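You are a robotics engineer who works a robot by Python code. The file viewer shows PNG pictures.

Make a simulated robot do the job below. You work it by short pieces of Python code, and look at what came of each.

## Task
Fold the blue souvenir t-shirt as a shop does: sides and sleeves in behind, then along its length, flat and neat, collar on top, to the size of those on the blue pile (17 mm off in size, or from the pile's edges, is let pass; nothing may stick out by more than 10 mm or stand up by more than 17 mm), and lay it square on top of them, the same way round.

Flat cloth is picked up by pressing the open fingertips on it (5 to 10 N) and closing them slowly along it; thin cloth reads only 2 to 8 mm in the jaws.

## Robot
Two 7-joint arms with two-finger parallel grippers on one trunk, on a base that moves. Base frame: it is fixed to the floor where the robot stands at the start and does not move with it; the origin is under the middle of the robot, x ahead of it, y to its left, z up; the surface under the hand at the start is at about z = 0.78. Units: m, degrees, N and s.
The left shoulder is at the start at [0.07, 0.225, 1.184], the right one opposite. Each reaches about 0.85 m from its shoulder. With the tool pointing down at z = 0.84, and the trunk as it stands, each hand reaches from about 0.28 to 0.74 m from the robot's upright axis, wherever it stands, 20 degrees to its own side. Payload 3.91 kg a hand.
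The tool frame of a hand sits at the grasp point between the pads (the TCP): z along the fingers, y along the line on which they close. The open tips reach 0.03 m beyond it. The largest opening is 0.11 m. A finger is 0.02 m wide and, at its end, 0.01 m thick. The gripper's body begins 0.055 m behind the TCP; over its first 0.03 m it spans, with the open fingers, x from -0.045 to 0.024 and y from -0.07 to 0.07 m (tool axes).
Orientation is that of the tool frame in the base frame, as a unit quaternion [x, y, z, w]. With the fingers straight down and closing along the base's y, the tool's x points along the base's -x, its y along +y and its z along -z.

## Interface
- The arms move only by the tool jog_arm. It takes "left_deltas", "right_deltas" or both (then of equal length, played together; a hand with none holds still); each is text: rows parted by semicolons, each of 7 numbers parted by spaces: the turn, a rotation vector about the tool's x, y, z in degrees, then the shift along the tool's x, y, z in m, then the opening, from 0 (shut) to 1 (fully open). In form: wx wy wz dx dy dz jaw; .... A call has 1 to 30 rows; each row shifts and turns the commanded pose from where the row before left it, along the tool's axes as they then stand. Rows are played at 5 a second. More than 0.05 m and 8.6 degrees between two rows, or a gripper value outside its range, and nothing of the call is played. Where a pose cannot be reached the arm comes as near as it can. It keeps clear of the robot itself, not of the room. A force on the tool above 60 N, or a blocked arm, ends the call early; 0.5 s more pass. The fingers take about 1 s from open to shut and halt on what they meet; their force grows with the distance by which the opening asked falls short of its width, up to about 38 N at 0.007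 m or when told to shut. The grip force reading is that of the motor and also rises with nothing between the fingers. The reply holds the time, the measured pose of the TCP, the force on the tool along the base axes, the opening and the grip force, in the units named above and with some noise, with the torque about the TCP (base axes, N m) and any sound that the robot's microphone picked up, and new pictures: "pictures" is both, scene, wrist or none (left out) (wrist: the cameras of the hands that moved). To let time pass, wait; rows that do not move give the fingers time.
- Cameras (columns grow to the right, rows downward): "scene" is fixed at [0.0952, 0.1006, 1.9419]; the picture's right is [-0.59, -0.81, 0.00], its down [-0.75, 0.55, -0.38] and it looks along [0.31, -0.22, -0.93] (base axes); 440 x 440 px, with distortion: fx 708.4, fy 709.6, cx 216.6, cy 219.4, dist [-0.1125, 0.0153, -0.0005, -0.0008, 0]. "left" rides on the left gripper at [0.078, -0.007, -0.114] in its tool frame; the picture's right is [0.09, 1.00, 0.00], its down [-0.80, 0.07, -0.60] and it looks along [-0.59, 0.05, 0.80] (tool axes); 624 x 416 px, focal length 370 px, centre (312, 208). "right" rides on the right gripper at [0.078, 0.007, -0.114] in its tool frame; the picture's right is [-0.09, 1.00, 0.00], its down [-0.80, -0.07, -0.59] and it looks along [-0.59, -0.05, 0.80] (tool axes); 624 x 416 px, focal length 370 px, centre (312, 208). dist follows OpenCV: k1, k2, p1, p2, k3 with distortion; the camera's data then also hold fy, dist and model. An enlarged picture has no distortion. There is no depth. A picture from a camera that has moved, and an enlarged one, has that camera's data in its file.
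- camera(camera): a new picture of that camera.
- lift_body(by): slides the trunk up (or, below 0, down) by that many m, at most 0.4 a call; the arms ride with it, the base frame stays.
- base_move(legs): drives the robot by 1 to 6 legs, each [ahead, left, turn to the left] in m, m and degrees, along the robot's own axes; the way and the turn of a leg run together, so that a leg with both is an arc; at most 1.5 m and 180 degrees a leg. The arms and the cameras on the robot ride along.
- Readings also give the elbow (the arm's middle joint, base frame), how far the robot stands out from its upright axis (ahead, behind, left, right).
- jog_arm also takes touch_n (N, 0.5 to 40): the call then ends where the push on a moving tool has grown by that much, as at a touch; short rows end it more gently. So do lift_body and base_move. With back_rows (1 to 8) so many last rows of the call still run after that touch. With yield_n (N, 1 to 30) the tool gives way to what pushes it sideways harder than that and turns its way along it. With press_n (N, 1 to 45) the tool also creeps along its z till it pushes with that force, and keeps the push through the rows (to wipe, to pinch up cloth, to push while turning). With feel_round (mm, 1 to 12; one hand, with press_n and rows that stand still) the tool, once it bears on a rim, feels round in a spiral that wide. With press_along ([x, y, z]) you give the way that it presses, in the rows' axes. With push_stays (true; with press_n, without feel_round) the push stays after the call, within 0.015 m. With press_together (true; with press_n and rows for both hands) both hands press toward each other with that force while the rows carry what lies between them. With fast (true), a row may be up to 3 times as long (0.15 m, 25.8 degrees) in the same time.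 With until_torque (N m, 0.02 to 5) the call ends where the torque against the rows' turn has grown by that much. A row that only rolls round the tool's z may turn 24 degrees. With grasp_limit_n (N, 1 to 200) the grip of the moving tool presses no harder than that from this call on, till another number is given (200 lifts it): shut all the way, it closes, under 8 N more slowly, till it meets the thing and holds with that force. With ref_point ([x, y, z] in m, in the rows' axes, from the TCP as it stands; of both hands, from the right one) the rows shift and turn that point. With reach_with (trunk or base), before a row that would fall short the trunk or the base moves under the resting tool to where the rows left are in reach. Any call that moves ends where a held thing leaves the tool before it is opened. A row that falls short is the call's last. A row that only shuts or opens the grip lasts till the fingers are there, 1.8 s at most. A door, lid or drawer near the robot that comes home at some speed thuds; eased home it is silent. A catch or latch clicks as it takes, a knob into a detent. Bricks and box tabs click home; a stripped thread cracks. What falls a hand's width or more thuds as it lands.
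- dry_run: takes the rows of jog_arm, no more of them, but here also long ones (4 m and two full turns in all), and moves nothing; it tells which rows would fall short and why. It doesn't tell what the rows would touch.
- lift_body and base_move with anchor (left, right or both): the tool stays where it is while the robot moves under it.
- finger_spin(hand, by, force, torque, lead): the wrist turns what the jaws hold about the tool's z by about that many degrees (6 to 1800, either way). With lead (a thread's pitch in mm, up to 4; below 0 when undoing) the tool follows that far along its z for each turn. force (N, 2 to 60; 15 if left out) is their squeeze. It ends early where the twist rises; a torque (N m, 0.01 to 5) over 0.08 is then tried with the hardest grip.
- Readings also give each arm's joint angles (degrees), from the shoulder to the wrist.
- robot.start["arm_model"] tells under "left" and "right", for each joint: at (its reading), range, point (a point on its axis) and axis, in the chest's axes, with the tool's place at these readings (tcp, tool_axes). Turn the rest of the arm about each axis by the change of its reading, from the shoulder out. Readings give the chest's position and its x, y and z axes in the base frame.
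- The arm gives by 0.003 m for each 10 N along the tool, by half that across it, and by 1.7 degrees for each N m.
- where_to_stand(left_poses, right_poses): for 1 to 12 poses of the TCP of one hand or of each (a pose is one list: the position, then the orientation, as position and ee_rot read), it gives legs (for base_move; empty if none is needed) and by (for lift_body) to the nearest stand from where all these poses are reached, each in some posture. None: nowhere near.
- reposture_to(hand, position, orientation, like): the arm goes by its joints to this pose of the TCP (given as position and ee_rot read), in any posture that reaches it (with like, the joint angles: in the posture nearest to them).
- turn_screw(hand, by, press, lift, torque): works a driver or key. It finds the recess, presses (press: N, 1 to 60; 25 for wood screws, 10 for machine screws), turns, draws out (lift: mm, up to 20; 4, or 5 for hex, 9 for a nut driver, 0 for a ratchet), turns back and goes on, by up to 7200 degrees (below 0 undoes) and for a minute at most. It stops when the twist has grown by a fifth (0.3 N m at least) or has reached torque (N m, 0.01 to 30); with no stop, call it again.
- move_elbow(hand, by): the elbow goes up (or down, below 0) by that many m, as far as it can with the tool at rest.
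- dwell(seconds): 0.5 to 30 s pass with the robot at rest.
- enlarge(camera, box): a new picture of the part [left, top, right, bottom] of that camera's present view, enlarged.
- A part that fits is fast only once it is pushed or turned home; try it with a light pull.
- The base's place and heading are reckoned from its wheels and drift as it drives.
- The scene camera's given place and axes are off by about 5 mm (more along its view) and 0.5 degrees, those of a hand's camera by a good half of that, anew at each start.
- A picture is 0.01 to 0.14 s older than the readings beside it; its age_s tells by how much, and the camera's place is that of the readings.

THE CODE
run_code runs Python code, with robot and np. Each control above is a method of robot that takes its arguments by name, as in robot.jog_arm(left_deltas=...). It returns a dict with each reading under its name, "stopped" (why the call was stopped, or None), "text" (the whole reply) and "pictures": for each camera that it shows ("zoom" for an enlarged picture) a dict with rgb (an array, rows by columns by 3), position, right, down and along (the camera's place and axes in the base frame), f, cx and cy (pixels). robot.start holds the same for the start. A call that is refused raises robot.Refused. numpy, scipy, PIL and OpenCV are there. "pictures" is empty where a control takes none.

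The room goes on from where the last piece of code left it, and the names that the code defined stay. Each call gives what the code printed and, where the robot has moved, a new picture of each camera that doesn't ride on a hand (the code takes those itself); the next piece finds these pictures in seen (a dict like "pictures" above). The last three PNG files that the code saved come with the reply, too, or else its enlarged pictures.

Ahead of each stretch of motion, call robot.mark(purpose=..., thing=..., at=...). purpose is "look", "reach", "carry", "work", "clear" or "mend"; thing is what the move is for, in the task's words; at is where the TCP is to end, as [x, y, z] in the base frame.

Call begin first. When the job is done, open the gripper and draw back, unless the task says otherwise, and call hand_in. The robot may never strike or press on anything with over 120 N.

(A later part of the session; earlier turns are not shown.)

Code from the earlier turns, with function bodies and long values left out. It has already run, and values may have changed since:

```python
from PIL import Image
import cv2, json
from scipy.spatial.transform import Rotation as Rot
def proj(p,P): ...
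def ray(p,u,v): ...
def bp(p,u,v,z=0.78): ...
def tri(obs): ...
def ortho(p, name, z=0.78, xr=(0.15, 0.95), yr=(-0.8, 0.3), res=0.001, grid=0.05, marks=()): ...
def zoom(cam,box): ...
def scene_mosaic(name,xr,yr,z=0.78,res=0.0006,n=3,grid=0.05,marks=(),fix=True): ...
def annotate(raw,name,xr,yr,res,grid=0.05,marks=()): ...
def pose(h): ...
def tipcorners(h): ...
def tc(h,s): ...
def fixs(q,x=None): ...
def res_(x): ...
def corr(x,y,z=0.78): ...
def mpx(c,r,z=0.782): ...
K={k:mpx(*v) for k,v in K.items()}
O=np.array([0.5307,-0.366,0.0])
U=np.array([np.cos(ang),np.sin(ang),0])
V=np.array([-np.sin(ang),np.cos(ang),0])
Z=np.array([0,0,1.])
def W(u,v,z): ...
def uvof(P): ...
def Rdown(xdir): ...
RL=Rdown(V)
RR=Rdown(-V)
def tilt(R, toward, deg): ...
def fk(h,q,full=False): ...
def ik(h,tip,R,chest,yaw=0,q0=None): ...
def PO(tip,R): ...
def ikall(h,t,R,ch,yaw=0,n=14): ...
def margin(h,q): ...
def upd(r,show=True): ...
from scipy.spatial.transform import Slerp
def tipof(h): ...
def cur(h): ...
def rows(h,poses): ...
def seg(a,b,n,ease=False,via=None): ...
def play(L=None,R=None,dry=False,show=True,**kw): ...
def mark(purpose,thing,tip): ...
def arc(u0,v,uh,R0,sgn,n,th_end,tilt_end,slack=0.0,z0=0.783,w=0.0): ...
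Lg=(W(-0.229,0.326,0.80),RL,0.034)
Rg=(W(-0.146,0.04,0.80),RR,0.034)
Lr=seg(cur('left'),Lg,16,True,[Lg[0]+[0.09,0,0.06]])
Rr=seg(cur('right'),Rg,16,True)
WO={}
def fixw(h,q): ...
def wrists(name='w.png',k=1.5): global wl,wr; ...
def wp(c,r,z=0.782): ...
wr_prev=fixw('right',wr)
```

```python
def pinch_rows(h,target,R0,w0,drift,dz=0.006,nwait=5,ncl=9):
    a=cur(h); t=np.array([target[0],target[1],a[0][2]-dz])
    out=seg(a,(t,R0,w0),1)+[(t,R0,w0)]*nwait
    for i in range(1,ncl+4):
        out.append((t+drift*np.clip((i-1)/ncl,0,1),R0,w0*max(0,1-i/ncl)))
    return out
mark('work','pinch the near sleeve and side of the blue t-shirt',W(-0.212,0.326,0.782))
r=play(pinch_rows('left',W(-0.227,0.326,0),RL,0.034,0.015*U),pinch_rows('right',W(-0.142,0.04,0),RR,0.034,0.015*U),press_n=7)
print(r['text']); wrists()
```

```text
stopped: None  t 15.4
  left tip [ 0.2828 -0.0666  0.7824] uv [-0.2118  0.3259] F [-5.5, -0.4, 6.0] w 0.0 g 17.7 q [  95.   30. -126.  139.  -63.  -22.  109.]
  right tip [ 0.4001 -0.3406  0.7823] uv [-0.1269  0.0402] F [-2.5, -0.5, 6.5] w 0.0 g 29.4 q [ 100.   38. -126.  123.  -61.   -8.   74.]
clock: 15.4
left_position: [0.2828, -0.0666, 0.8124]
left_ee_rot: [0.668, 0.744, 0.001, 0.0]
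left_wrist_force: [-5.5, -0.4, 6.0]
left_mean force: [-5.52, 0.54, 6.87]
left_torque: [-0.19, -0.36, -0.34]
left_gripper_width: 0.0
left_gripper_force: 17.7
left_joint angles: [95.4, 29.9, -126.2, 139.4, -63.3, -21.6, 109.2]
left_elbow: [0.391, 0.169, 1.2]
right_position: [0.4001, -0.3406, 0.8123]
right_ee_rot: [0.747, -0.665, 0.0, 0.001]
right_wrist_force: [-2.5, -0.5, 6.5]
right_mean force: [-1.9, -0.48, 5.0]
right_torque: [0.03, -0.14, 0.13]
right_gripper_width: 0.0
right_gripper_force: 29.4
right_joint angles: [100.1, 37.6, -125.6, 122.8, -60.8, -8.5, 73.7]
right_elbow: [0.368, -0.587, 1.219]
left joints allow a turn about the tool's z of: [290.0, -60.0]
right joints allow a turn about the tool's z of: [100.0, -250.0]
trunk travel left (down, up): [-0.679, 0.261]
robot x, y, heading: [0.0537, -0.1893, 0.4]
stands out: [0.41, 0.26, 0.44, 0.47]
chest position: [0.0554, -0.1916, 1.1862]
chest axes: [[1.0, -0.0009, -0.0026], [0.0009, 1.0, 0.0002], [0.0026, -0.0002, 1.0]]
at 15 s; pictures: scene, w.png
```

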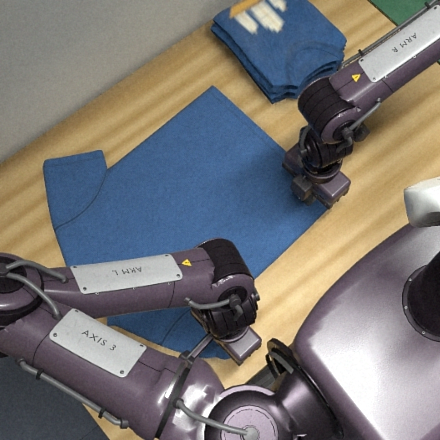

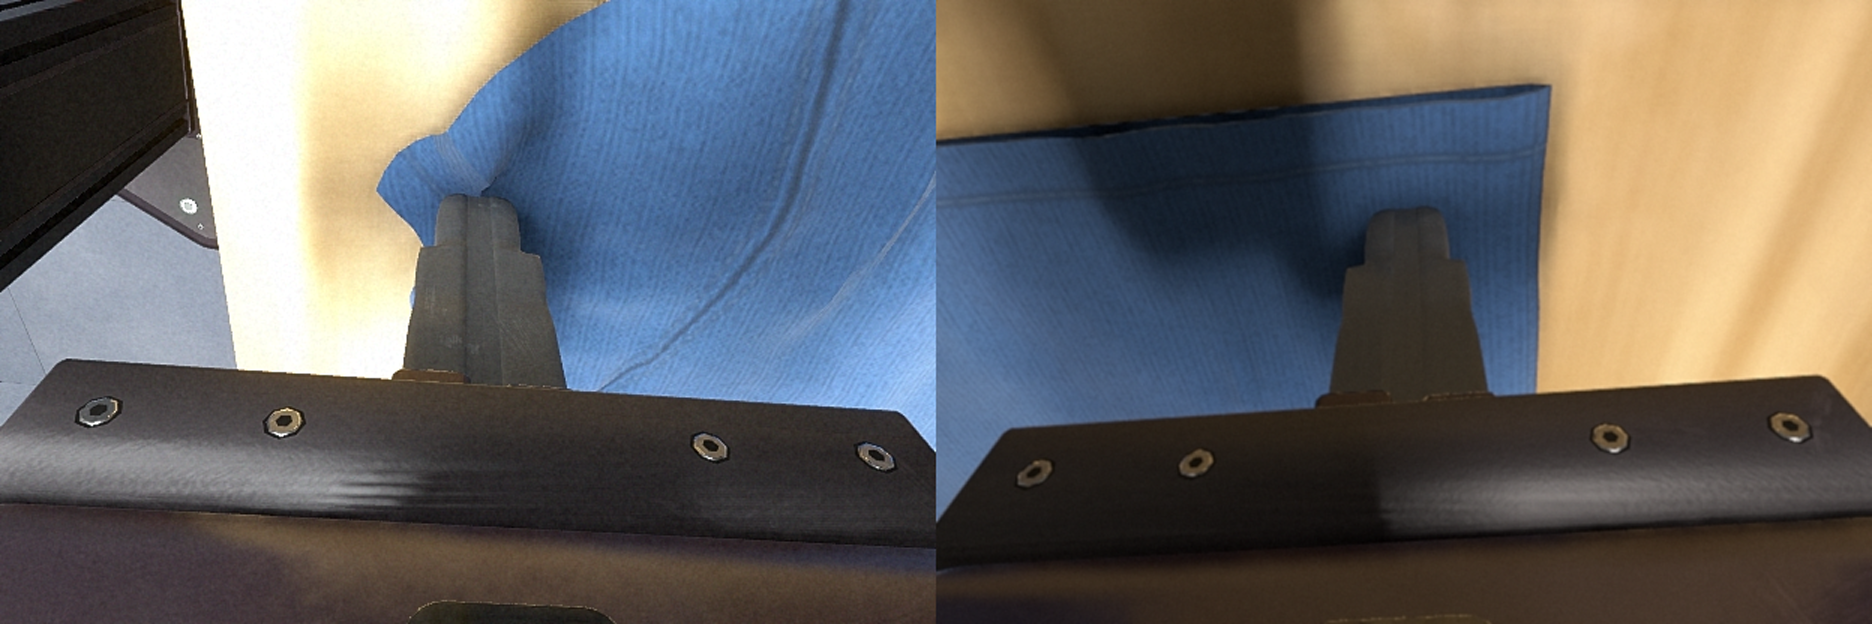

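```python
def gz(name='g.png',box=[222,66,402,186]):
    global gl,gr
    gl=fixw('left',zoom('left',box)); gr=fixw('right',zoom('right',box))
    Image.fromarray(cv2.resize(np.hstack([gl['rgb'],gr['rgb']]),None,fx=1.5,fy=1.5,interpolation=cv2.INTER_CUBIC)).save(name)
gz()
r=robot.camera(camera='left'); print(r['text'])
for c in [(377,189),(1550,85),(1537,390)]: print(uvof(wp(*c,0.784)))
```

```text
taken
[-0.2396  0.3362  0.784 ]
[-1.639e-01  3.000e-04  7.840e-01]
[-0.1666  0.1043  0.784 ]
at 15 s; pictures: g.png
```

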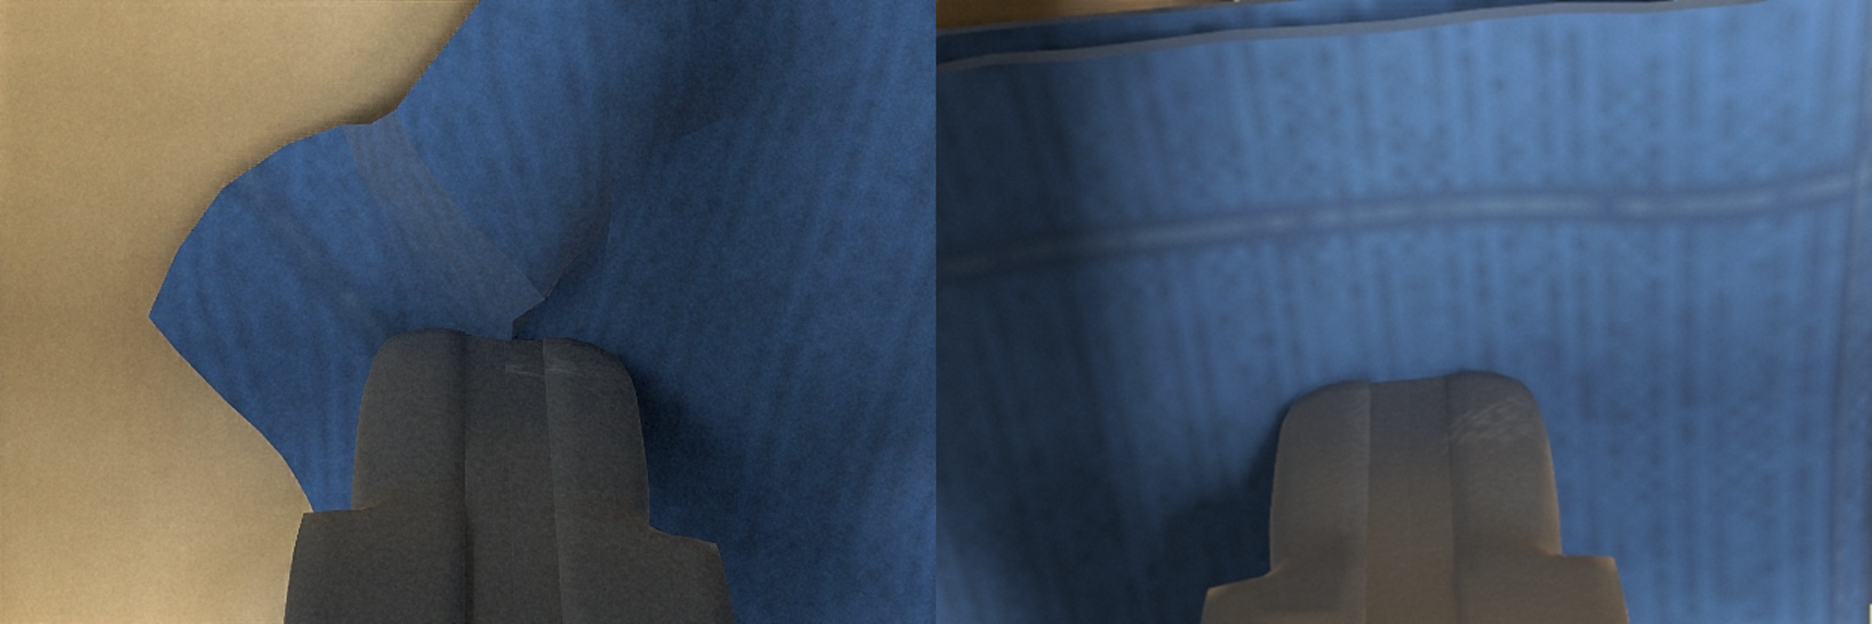

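```python
mark('mend','pinch the near side of the blue t-shirt anew',W(-0.135,0.04,0.794))
L=seg(cur('left'),(W(-0.210,0.326,0.802),RL,0),5)
R=seg(cur('right'),(W(-0.127,0.04,0.794),RR,0),2); R+=seg(R[-1],(W(-0.133,0.04,0.794),RR,0.044),3)
play(L,R); wrists(); gz()
```

```text
stopped: None  t 17.5
  left tip [ 0.284  -0.0657  0.8005] uv [-0.2106  0.3266] F [-1.1, 0.8, -0.9] w 0.0 g 17.8 q [  98.   32. -124.  142.  -65.  -18.  111.]
  right tip [ 0.3945 -0.3415  0.7933] uv [-0.1325  0.04  ] F [0.7, -0.5, 0.5] w 0.0441 g 0.1 q [ 102.   39. -125.  126.  -62.   -9.   75.]
at 18 s; pictures: scene, w.png, g.png
```

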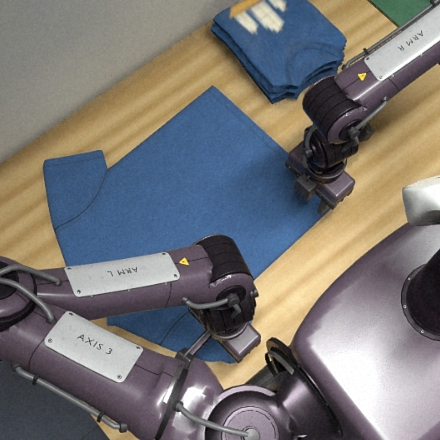

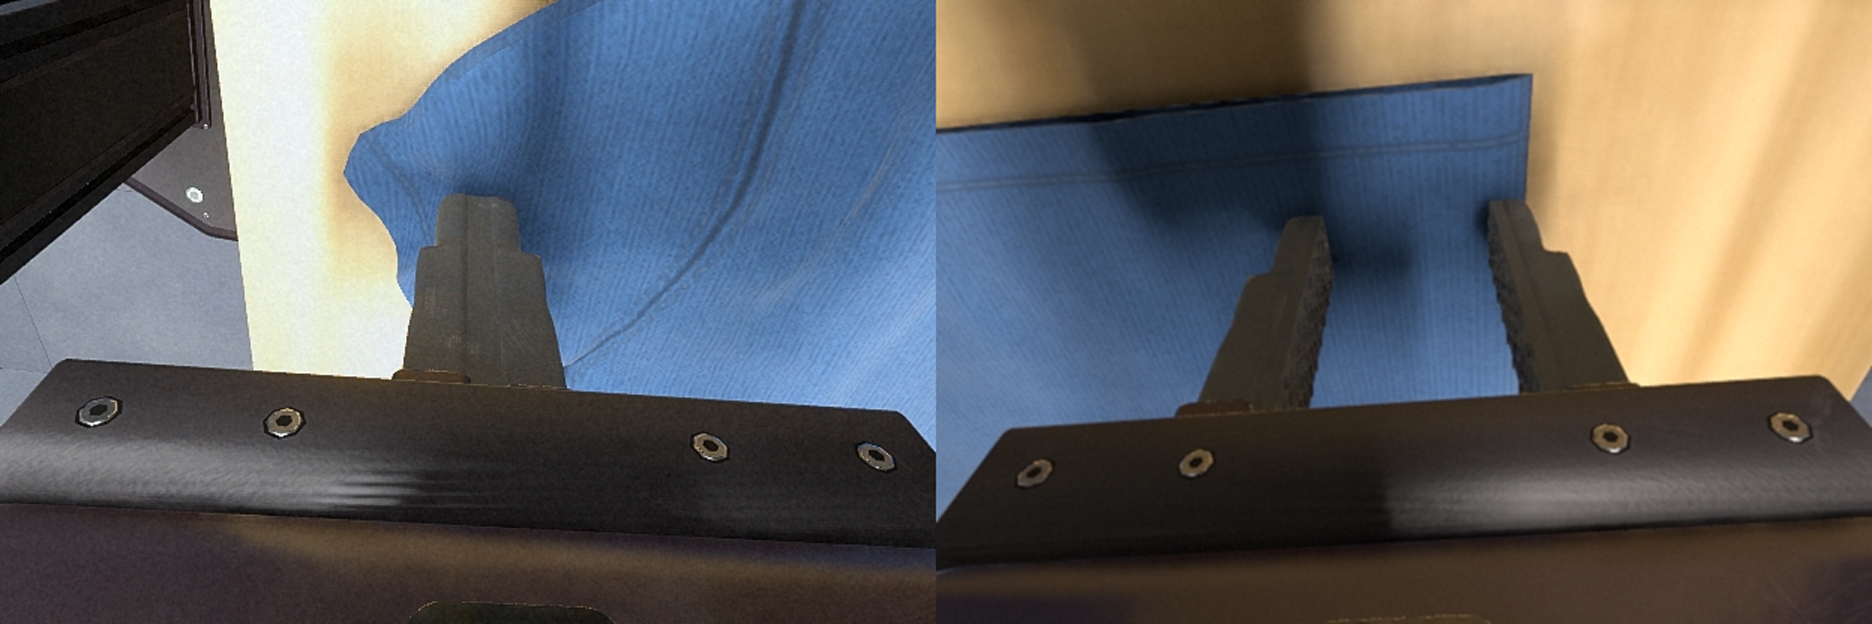

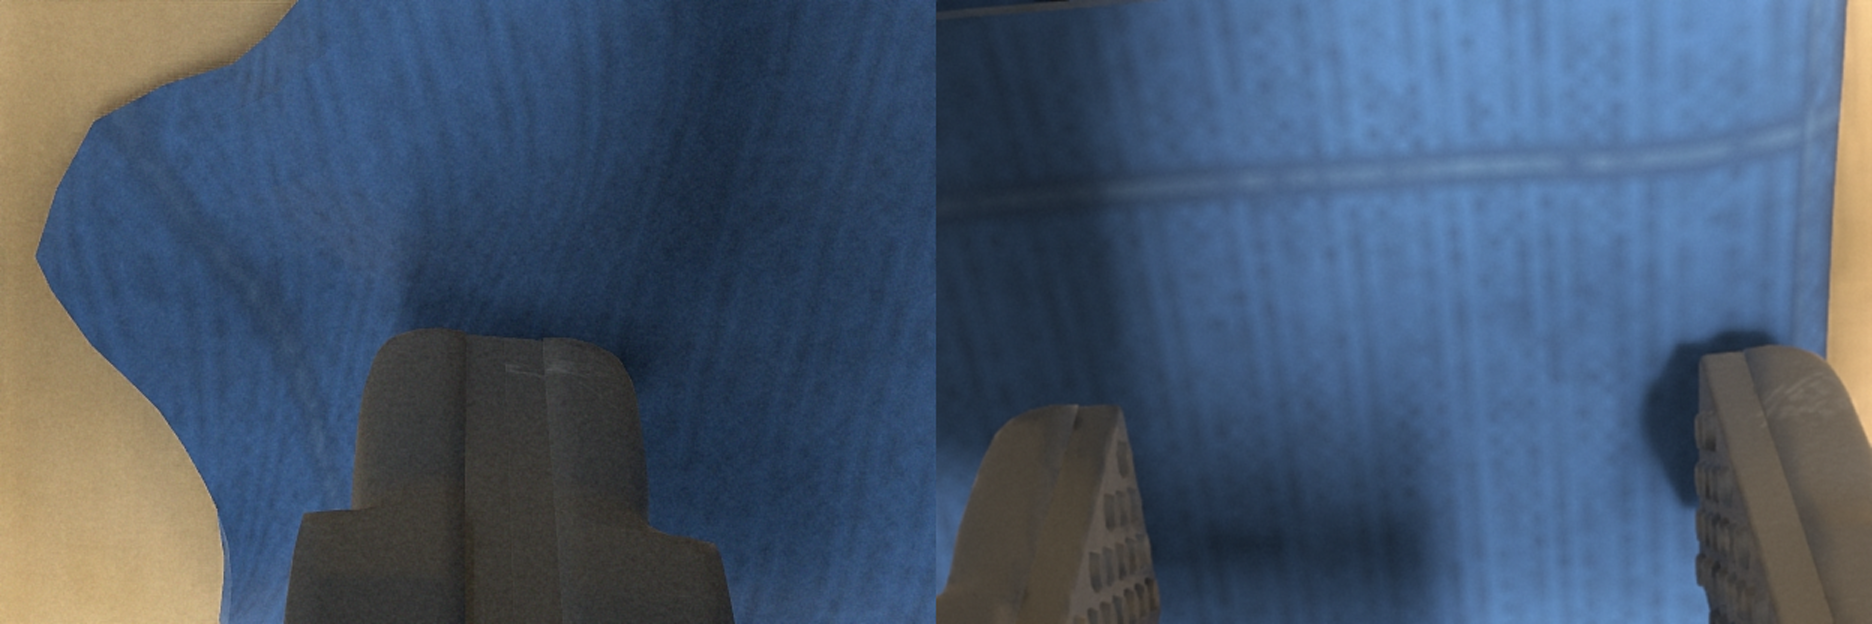

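```python
mark('mend','pinch the near sleeve and side of the blue t-shirt anew',W(-0.210,0.328,0.782))
RRt=tilt(RR,U,2.3)
L=seg(cur('left'),(W(-0.210,0.328,0.799),RL,0.052),3); L+=seg(L[-1],(W(-0.210,0.328,0.790),RL,0.052),2)
R=seg(cur('right'),(W(-0.147,0.04,0.792),RRt,0.044),3); R+=seg(R[-1],(W(-0.147,0.04,0.789),RRt,0.044),2)
play(L,R,show=False)
r=play([cur('left')]*5,[cur('right')]*5,press_n=9); wrists(); gz()
```

```text
stopped: None  t 20.1
  left tip [ 0.2845 -0.0644  0.7837] uv [-0.2099  0.3279] F [-0.5, 0.3, 2.0] w 0.0522 g 0.0 q [  95.   31. -126.  140.  -64.  -22.  109.]
  right tip [ 0.3798 -0.343   0.7814] uv [-0.1473  0.0402] F [1.4, -0.2, 4.2] w 0.0442 g 0.2 q [  99.   40. -126.  128.  -60.  -14.   76.]
at 20 s; pictures: scene, w.png, g.png
```

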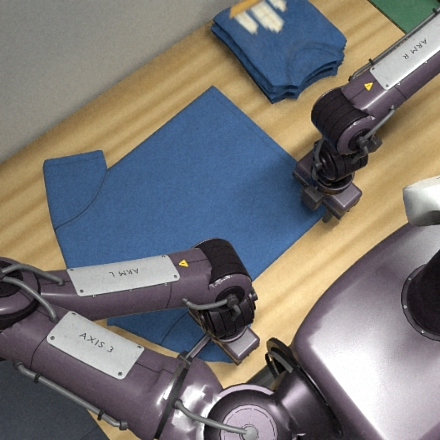

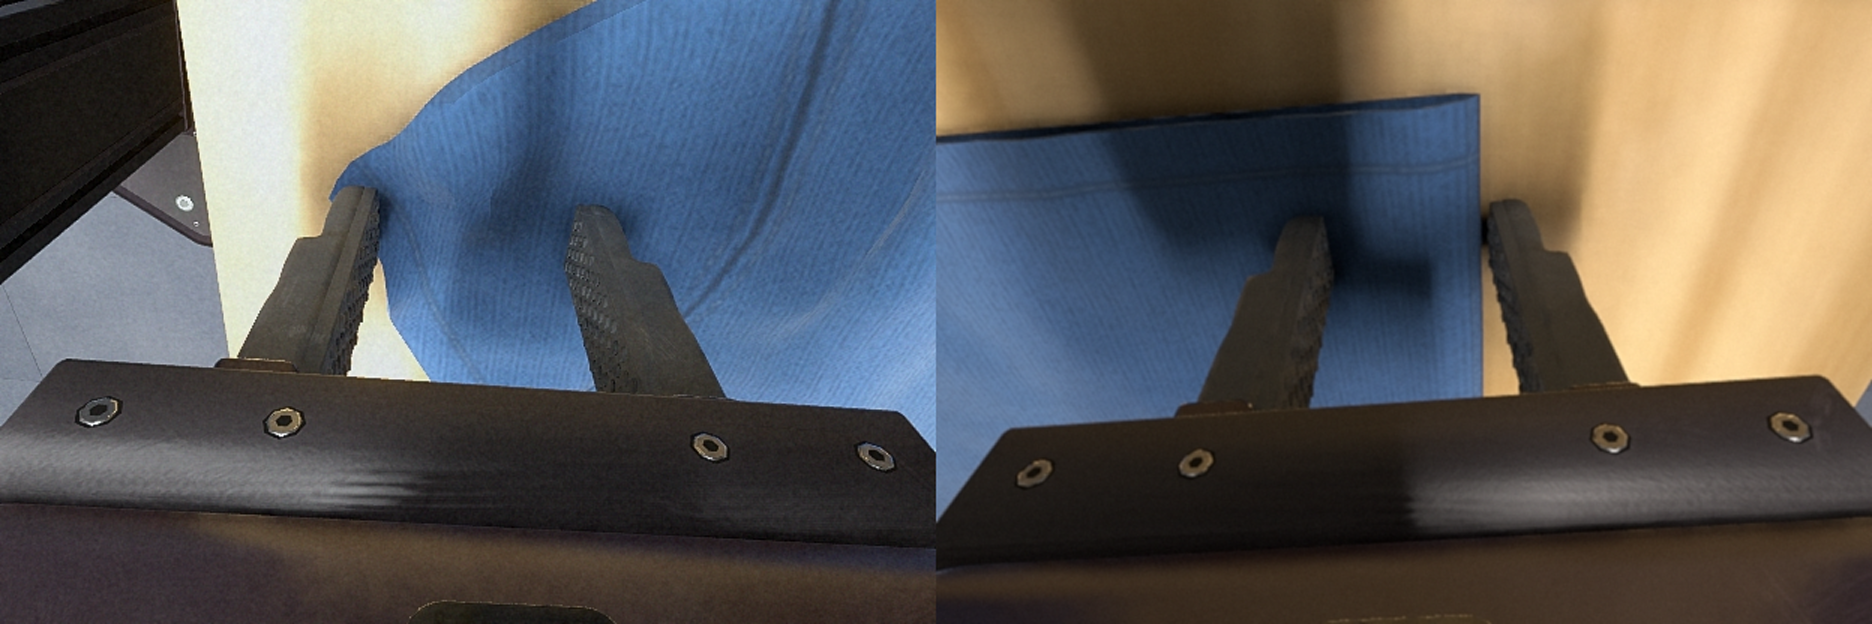

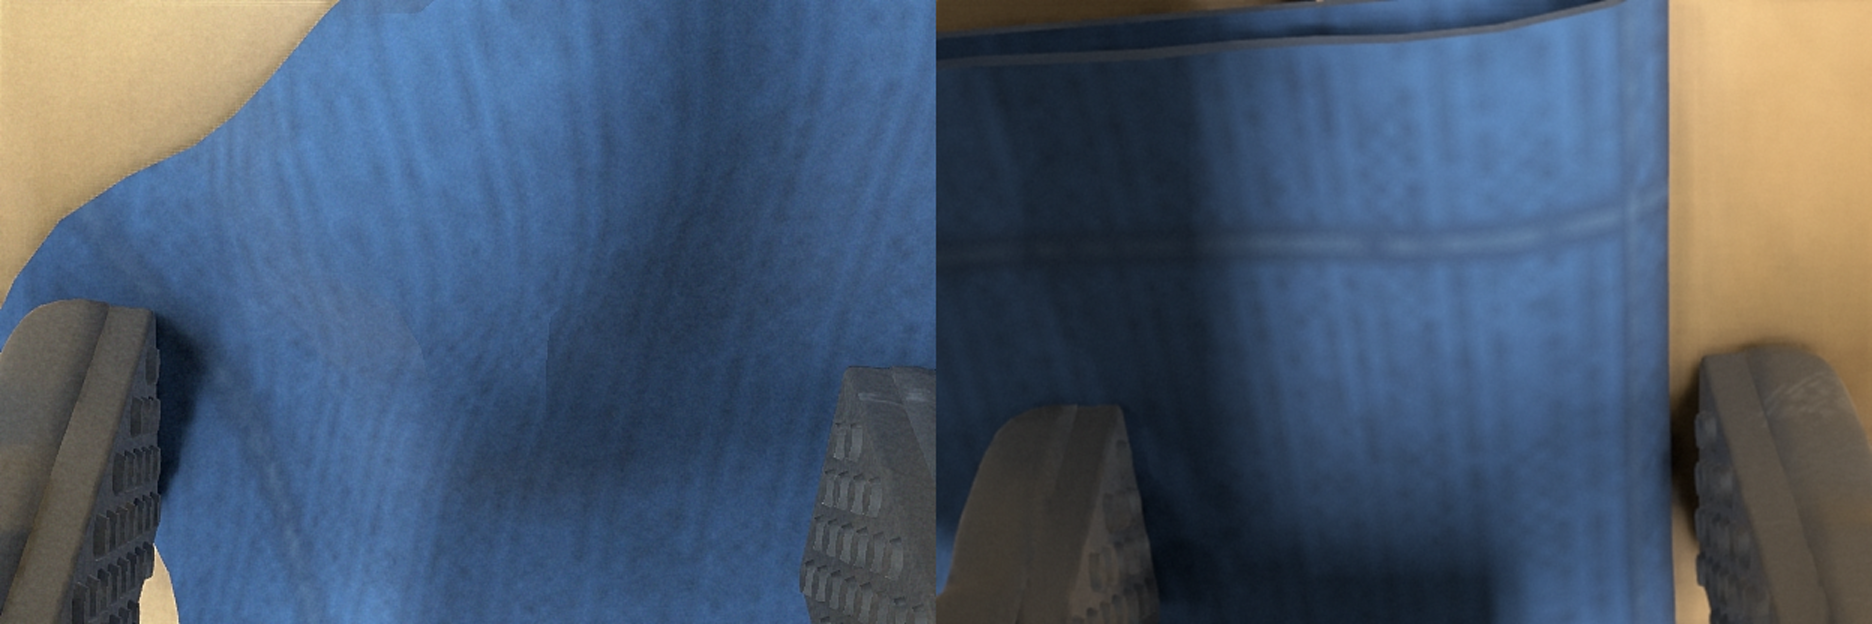

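```python
print([l for l in r['text'].split('\n') if 'mean' in l or 'press' in l or 'push' in l])
def close_rows(h,w1,n,drift,nwait=0,R1=None,tail=1):
    a=cur(h); out=[a]*nwait; sl=Slerp([0,1],Rot.concatenate([a[1],R1 if R1 is not None else a[1]]))
    for i in range(1,n+tail+1):
        s=np.clip((i-0.5)/n,0,1)
        out.append((a[0]+drift*s,sl(s),a[2]+(w1-a[2])*min(1,i/n)))
    return out
r=play(close_rows('left',0.028,6,0.011*U,5),close_rows('right',0.022,6,0.010*U,5,tilt(RR,U,3.5)),press_n=9)
print([l for l in r['text'].split('\n') if 'mean' in l or 'press' in l or 'push' in l]); wrists(); gz()
```

```text
['left_mean force: [-0.6, 0.23, 1.72]', 'right_mean force: [0.47, 0.33, 2.12]']
stopped: None  t 22.9
  left tip [ 0.2935 -0.0633  0.7824] uv [-0.2008  0.3279] F [-5.0, -0.5, 6.7] w 0.0264 g 0.3 q [  96.   32. -126.  138.  -63.  -21.  106.]
  right tip [ 0.3886 -0.342   0.7814] uv [-0.1384  0.0402] F [-3.1, 0.6, 9.9] w 0.0206 g 0.1 q [  99.   40. -126.  127.  -60.  -15.   75.]
[]
at 23 s; pictures: scene, w.png, g.png
```

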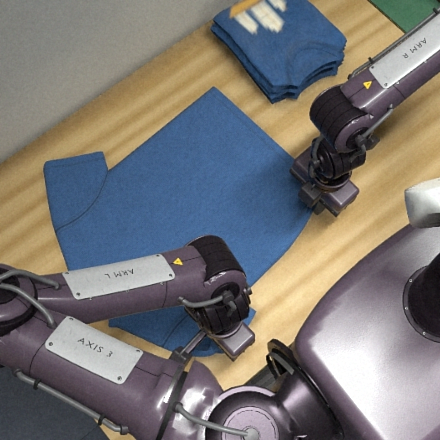

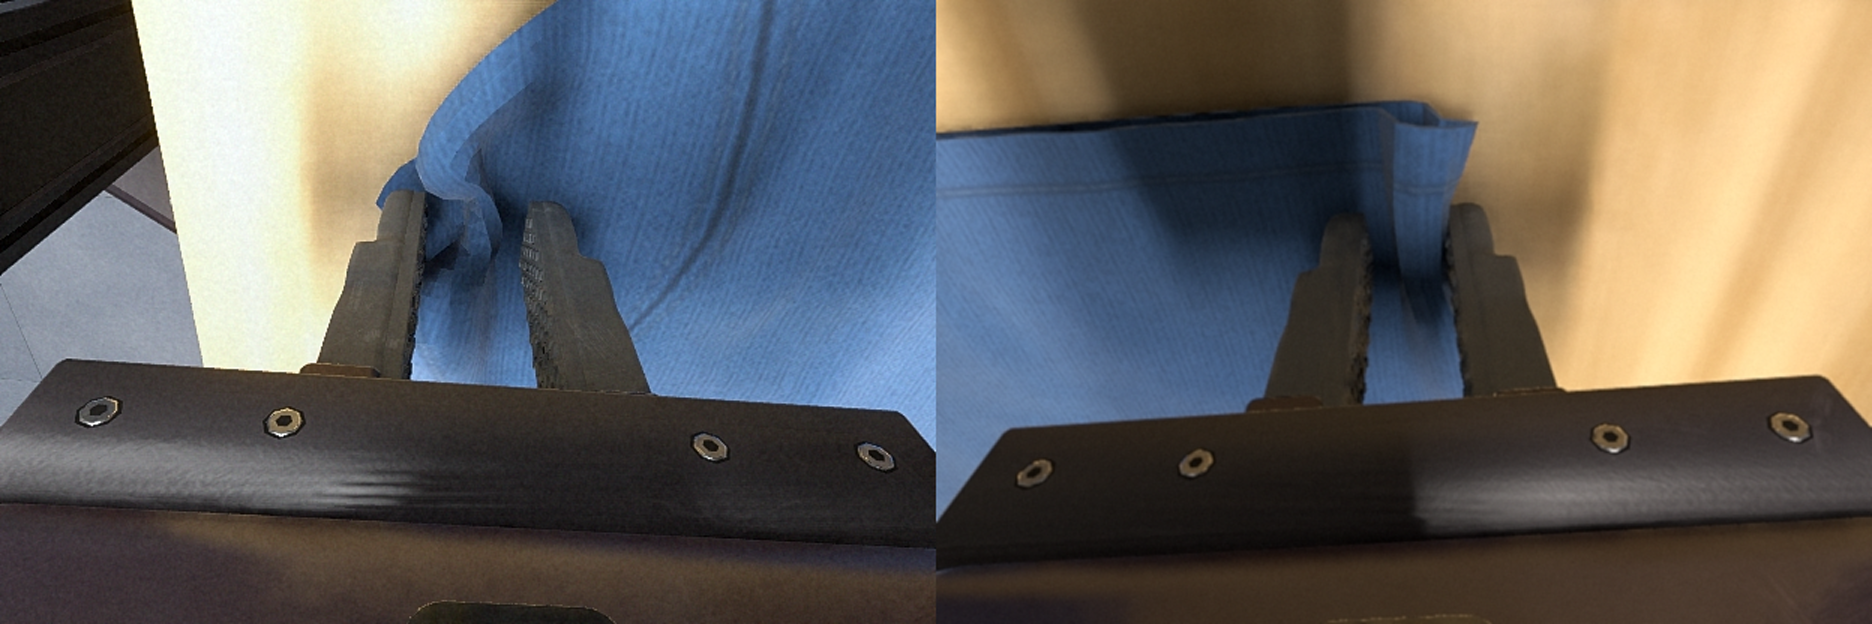

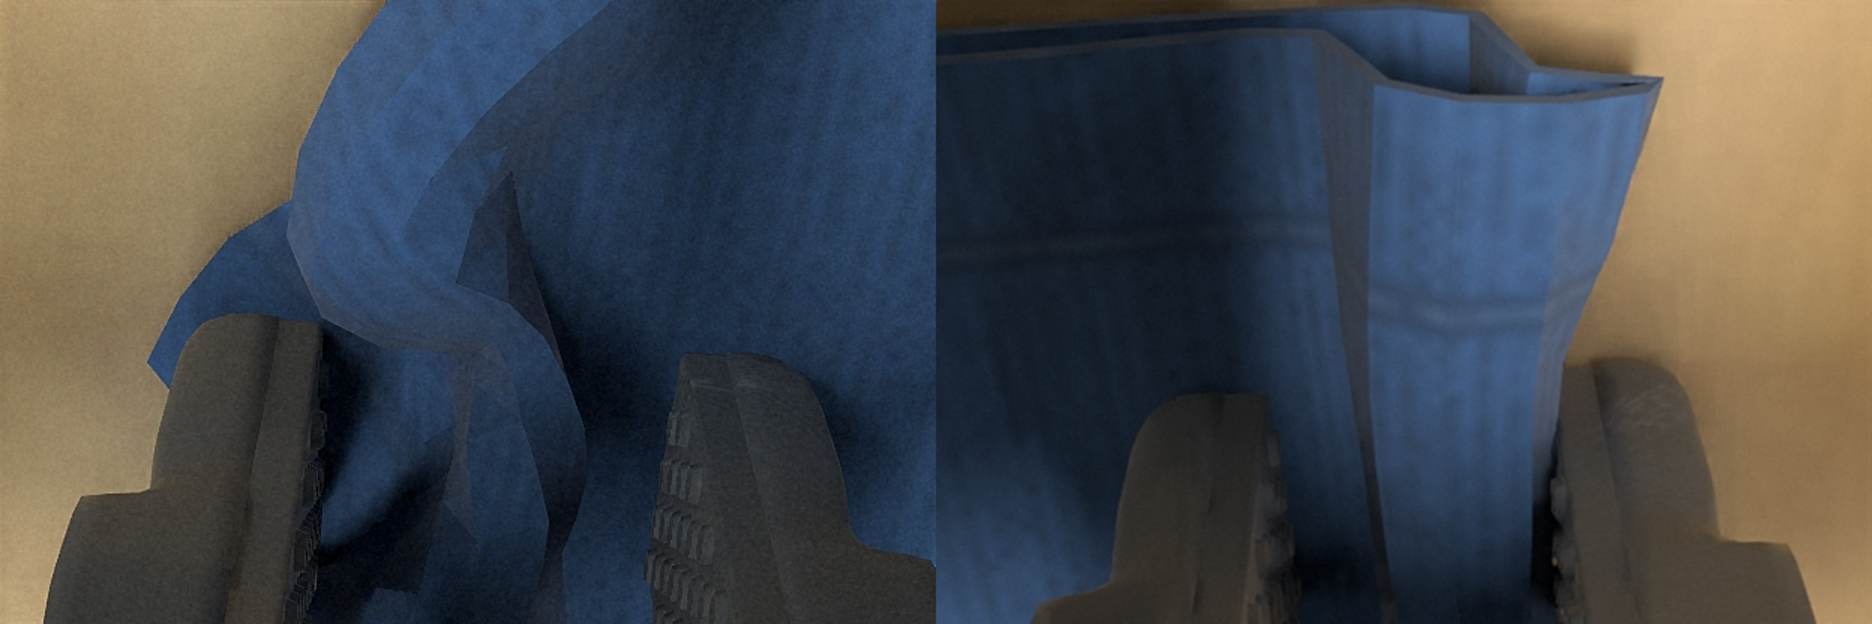

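```python
r=play(close_rows('left',0.0,5,0.010*U,0,tail=3),close_rows('right',0.0,5,0.007*U,0,tilt(RR,U,4.5),tail=3),press_n=8)
wrists(); gz()
```

```text
stopped: None  t 24.7
  left tip [ 0.304  -0.0623  0.7823] uv [-0.1903  0.3277] F [-4.3, 0.3, 9.8] w 0.0046 g 5.8 q [  96.   33. -126.  137.  -63.  -20.  104.]
  right tip [ 0.3955 -0.341   0.7819] uv [-0.1314  0.0404] F [-2.3, 0.5, 8.7] w 0.0036 g 14.1 q [  99.   39. -126.  126.  -60.  -16.   75.]
at 25 s; pictures: scene, w.png, g.png
```

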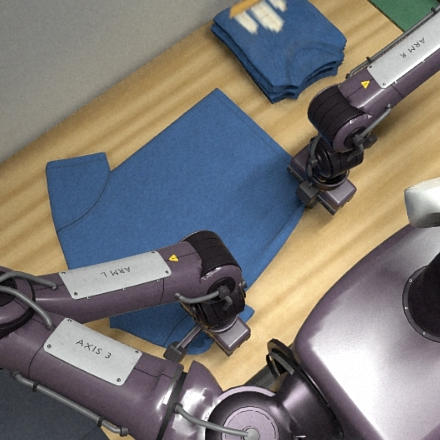

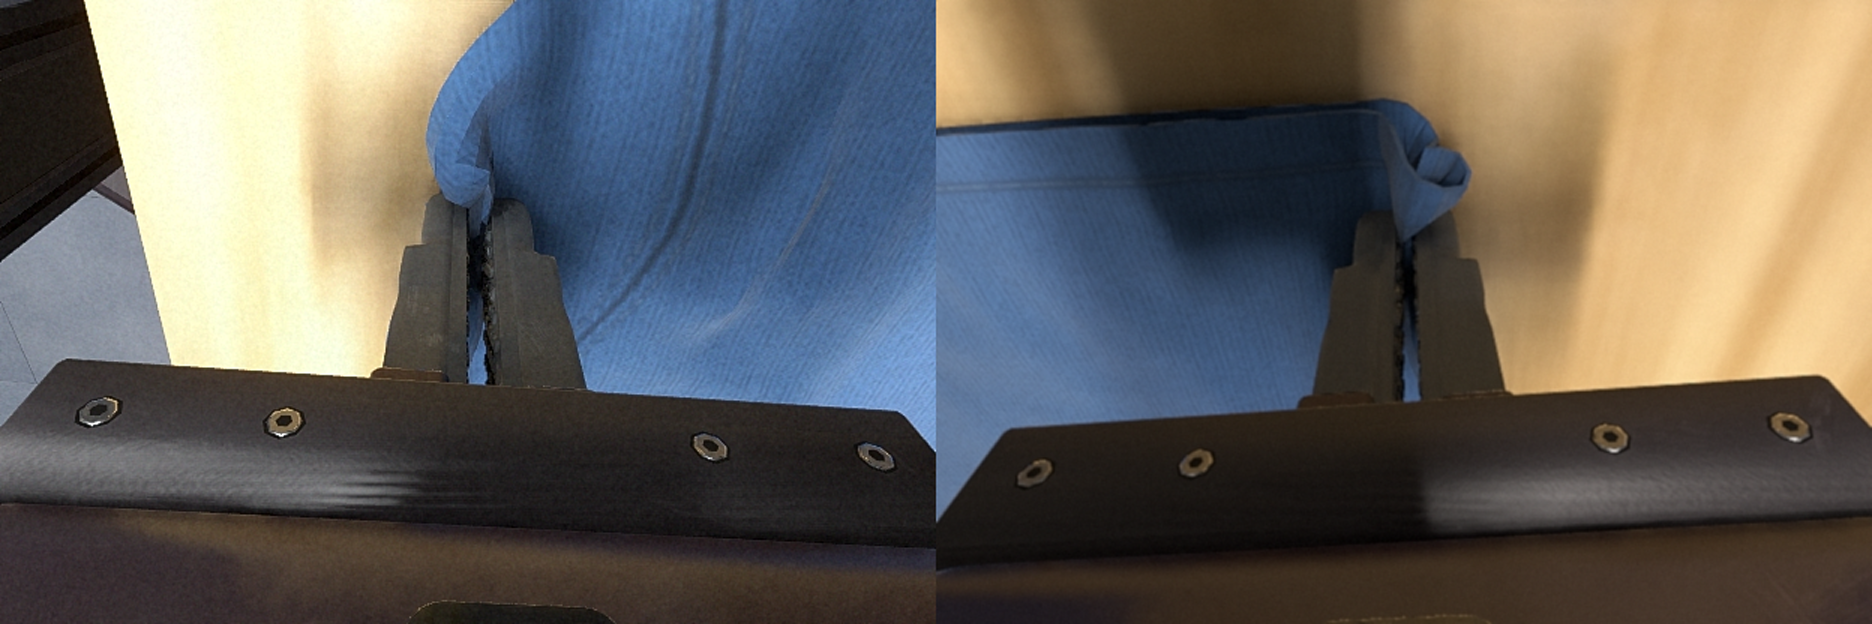

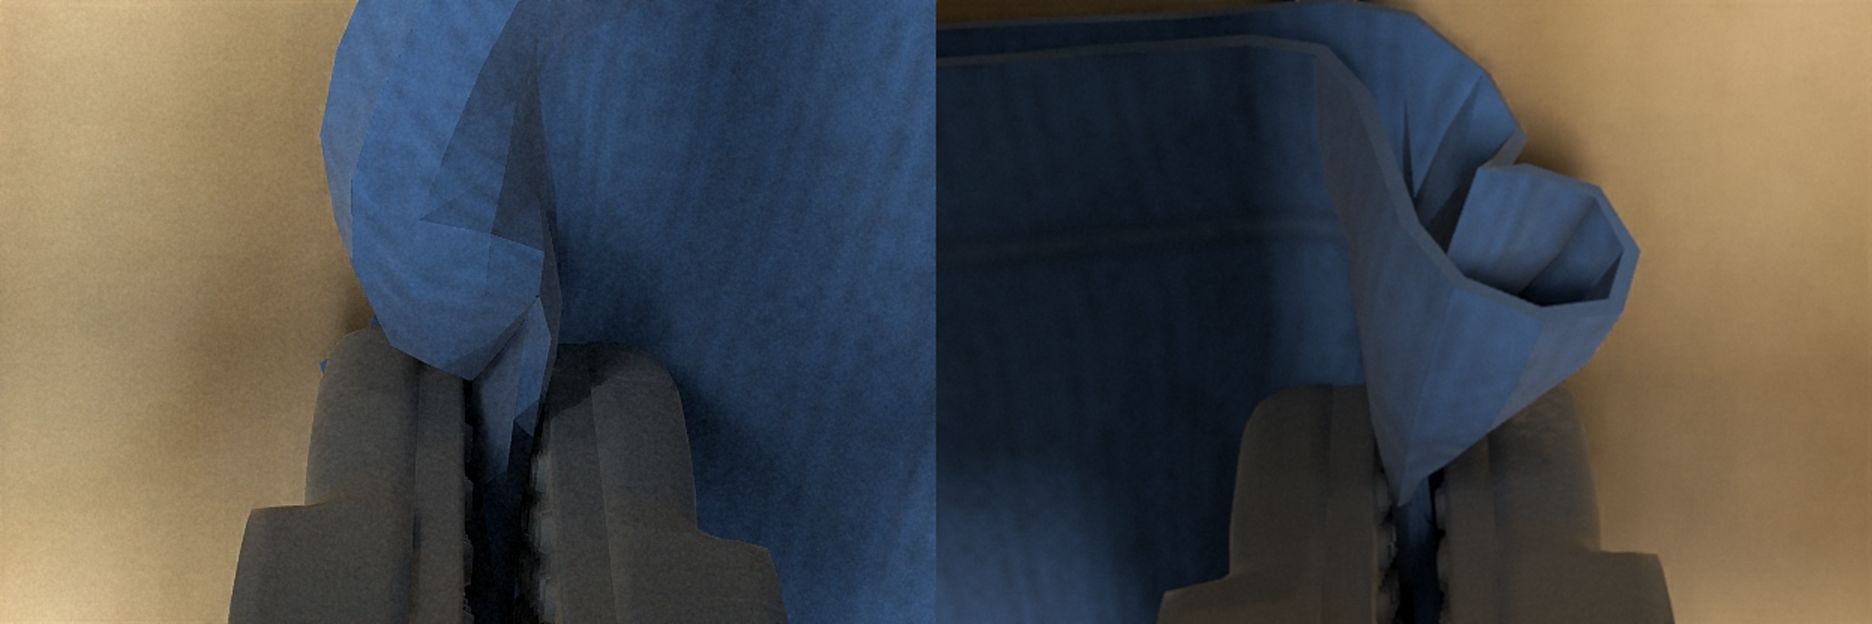

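```python
def ortho_uv(p,z,ur,vr,res):
    us=np.arange(ur[1],ur[0],-res); vs=np.arange(vr[1],vr[0],-res)
    A,B=np.meshgrid(us,vs,indexing='ij'); P=O+A[...,None]*U+B[...,None]*V+z*Z
    uv=proj(p,P).astype(np.float32); H,Wd=p['rgb'].shape[:2]
    ok=(uv[...,0]>2)&(uv[...,0]<Wd-3)&(uv[...,1]>2)&(uv[...,1]<H-3)
    return cv2.remap(p['rgb'],uv[...,0],uv[...,1],cv2.INTER_CUBIC),ok
def scene_uv(name='s.png',ur=(-0.28,0.3),vr=(-0.05,0.5),z=0.783,res=0.0005,n=2,marks=()):
    p=robot.camera(camera='scene')['pictures']['scene']
    uv=proj(fixs(p),np.array([W(u,v,z) for u in ur for v in vr]))
    lo=np.clip(uv.min(0),0,440); hi=np.clip(uv.max(0),0,440); s=min(int(np.ceil(max(hi-lo)/n))+10,440); A=0;B=0
    for i in range(n):
        for j in range(n):
            l=min(max(lo[0]+(hi[0]-lo[0]-s)*i/max(n-1,1),0),440-s); t=min(max(lo[1]+(hi[1]-lo[1]-s)*j/max(n-1,1),0),440-s)
            im,ok=ortho_uv(fixs(zoom('scene',[l,t,l+s,t+s])),z,ur,vr,res); A=A+im*ok[...,None].astype(float); B=B+ok[...,None]
    raw=(A/np.maximum(B,1)).astype(np.uint8); annotate(raw,name,ur,vr,res,0.05,marks); return raw
def wrist_uv(p,name,ur,vr,z=0.783,res=0.0004,marks=()): annotate(ortho_uv(p,z,ur,vr,res)[0],name,ur,vr,res,0.05,marks)
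scene_uv(marks=[uvof(v) for v in K.values()]);
```

```text
at 25 s; pictures: s.png
```

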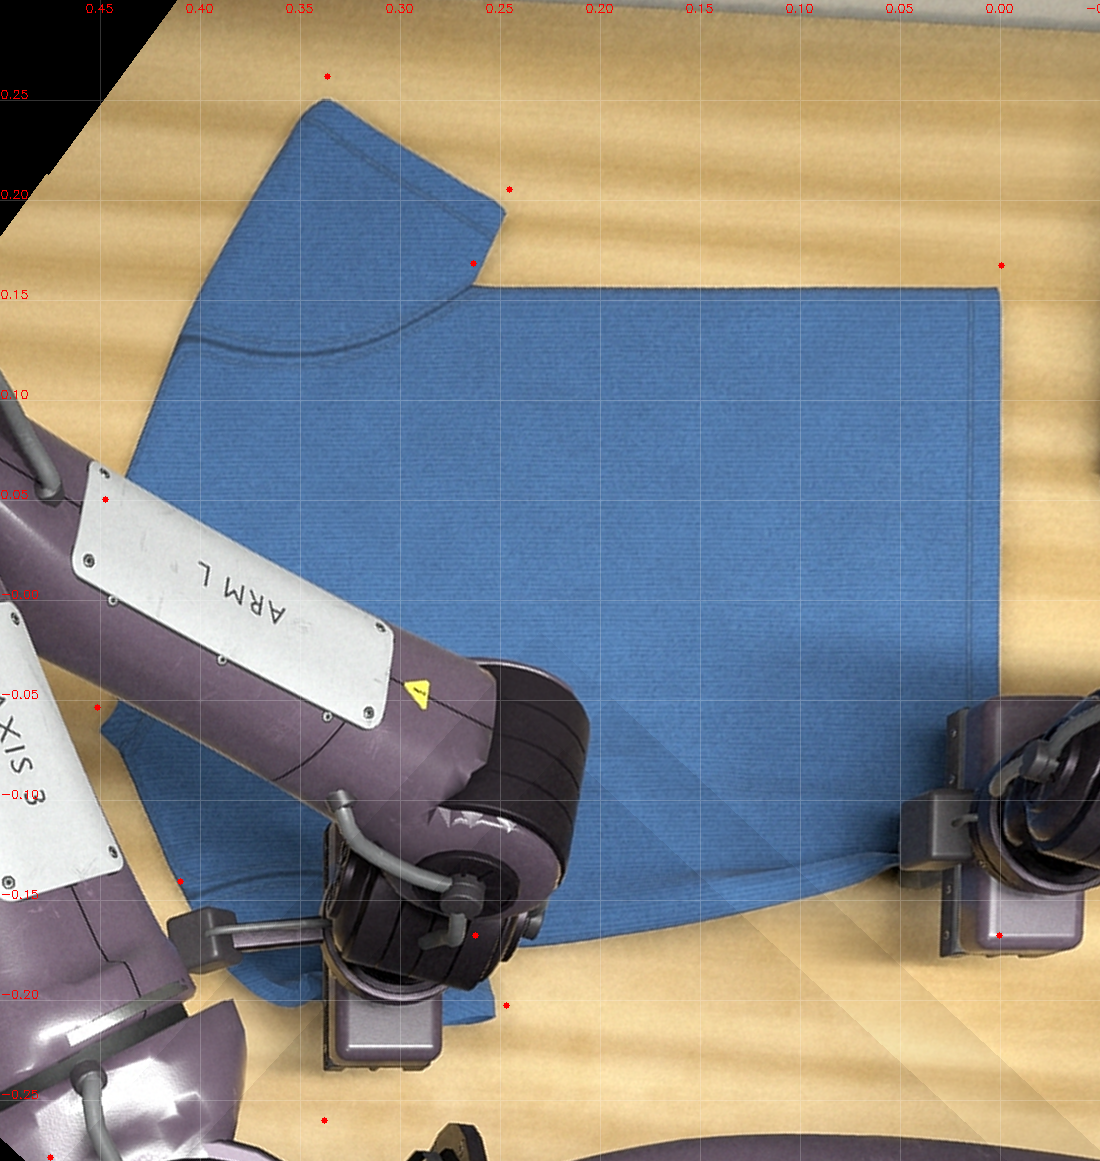

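```python
O=O-0.0115*U
def fold_arc(h,R0,sgn,u_end,z_end,tilt0,tilt_end,n=14,hgt=None,v_end=None):
    a=cur(h); u0,v0,z0=uvof(a[0]); v_end=v0 if v_end is None else v_end
    hgt=abs(u_end-u0)/2*0.85 if hgt is None else hgt; out=[]
    for i in range(1,n+1):
        s=i/n; s=0.6*s+0.4*s*s*(3-2*s); th=np.pi*s; c=(1-np.cos(th))/2
        out.append((W(u0+(u_end-u0)*c,v0+(v_end-v0)*c,z0+(z_end-z0)*s+hgt*np.sin(th)),tilt(R0,sgn*U,tilt0+(tilt_end-tilt0)*s),0.0))
    return out
L=fold_arc('left',RL,-1,-0.008,0.798,0,32); R=fold_arc('right',RR,-1,-0.066,0.797,-4.5,42)
d=robot.dry_run(left_deltas=rows('left',L),right_deltas=rows('right',R))['text']; print(d)
if d.startswith('every'):
    mark('work','fold the near side and sleeve of the blue t-shirt',L[-1][0])
    play(L,R); wrists(); gz(); scene_uv()
```

```text
every row is in reach
stopped: None  t 28.6
  left tip [ 0.4755 -0.0424  0.7951] uv [-0.0061  0.3278] F [-1.4, -0.3, 2.0] w 0.0043 g 4.8 q [  96.   19. -127.   76.  -74.   41.   57.]
  right tip [ 0.4506 -0.336   0.7953] uv [-0.0646  0.039 ] F [0.7, 1.4, -0.3] w 0.0034 g 13.1 q [  97.    4. -142.   68.  -74.   58.   43.]
at 29 s; pictures: scene, w.png, g.png, s.png
```

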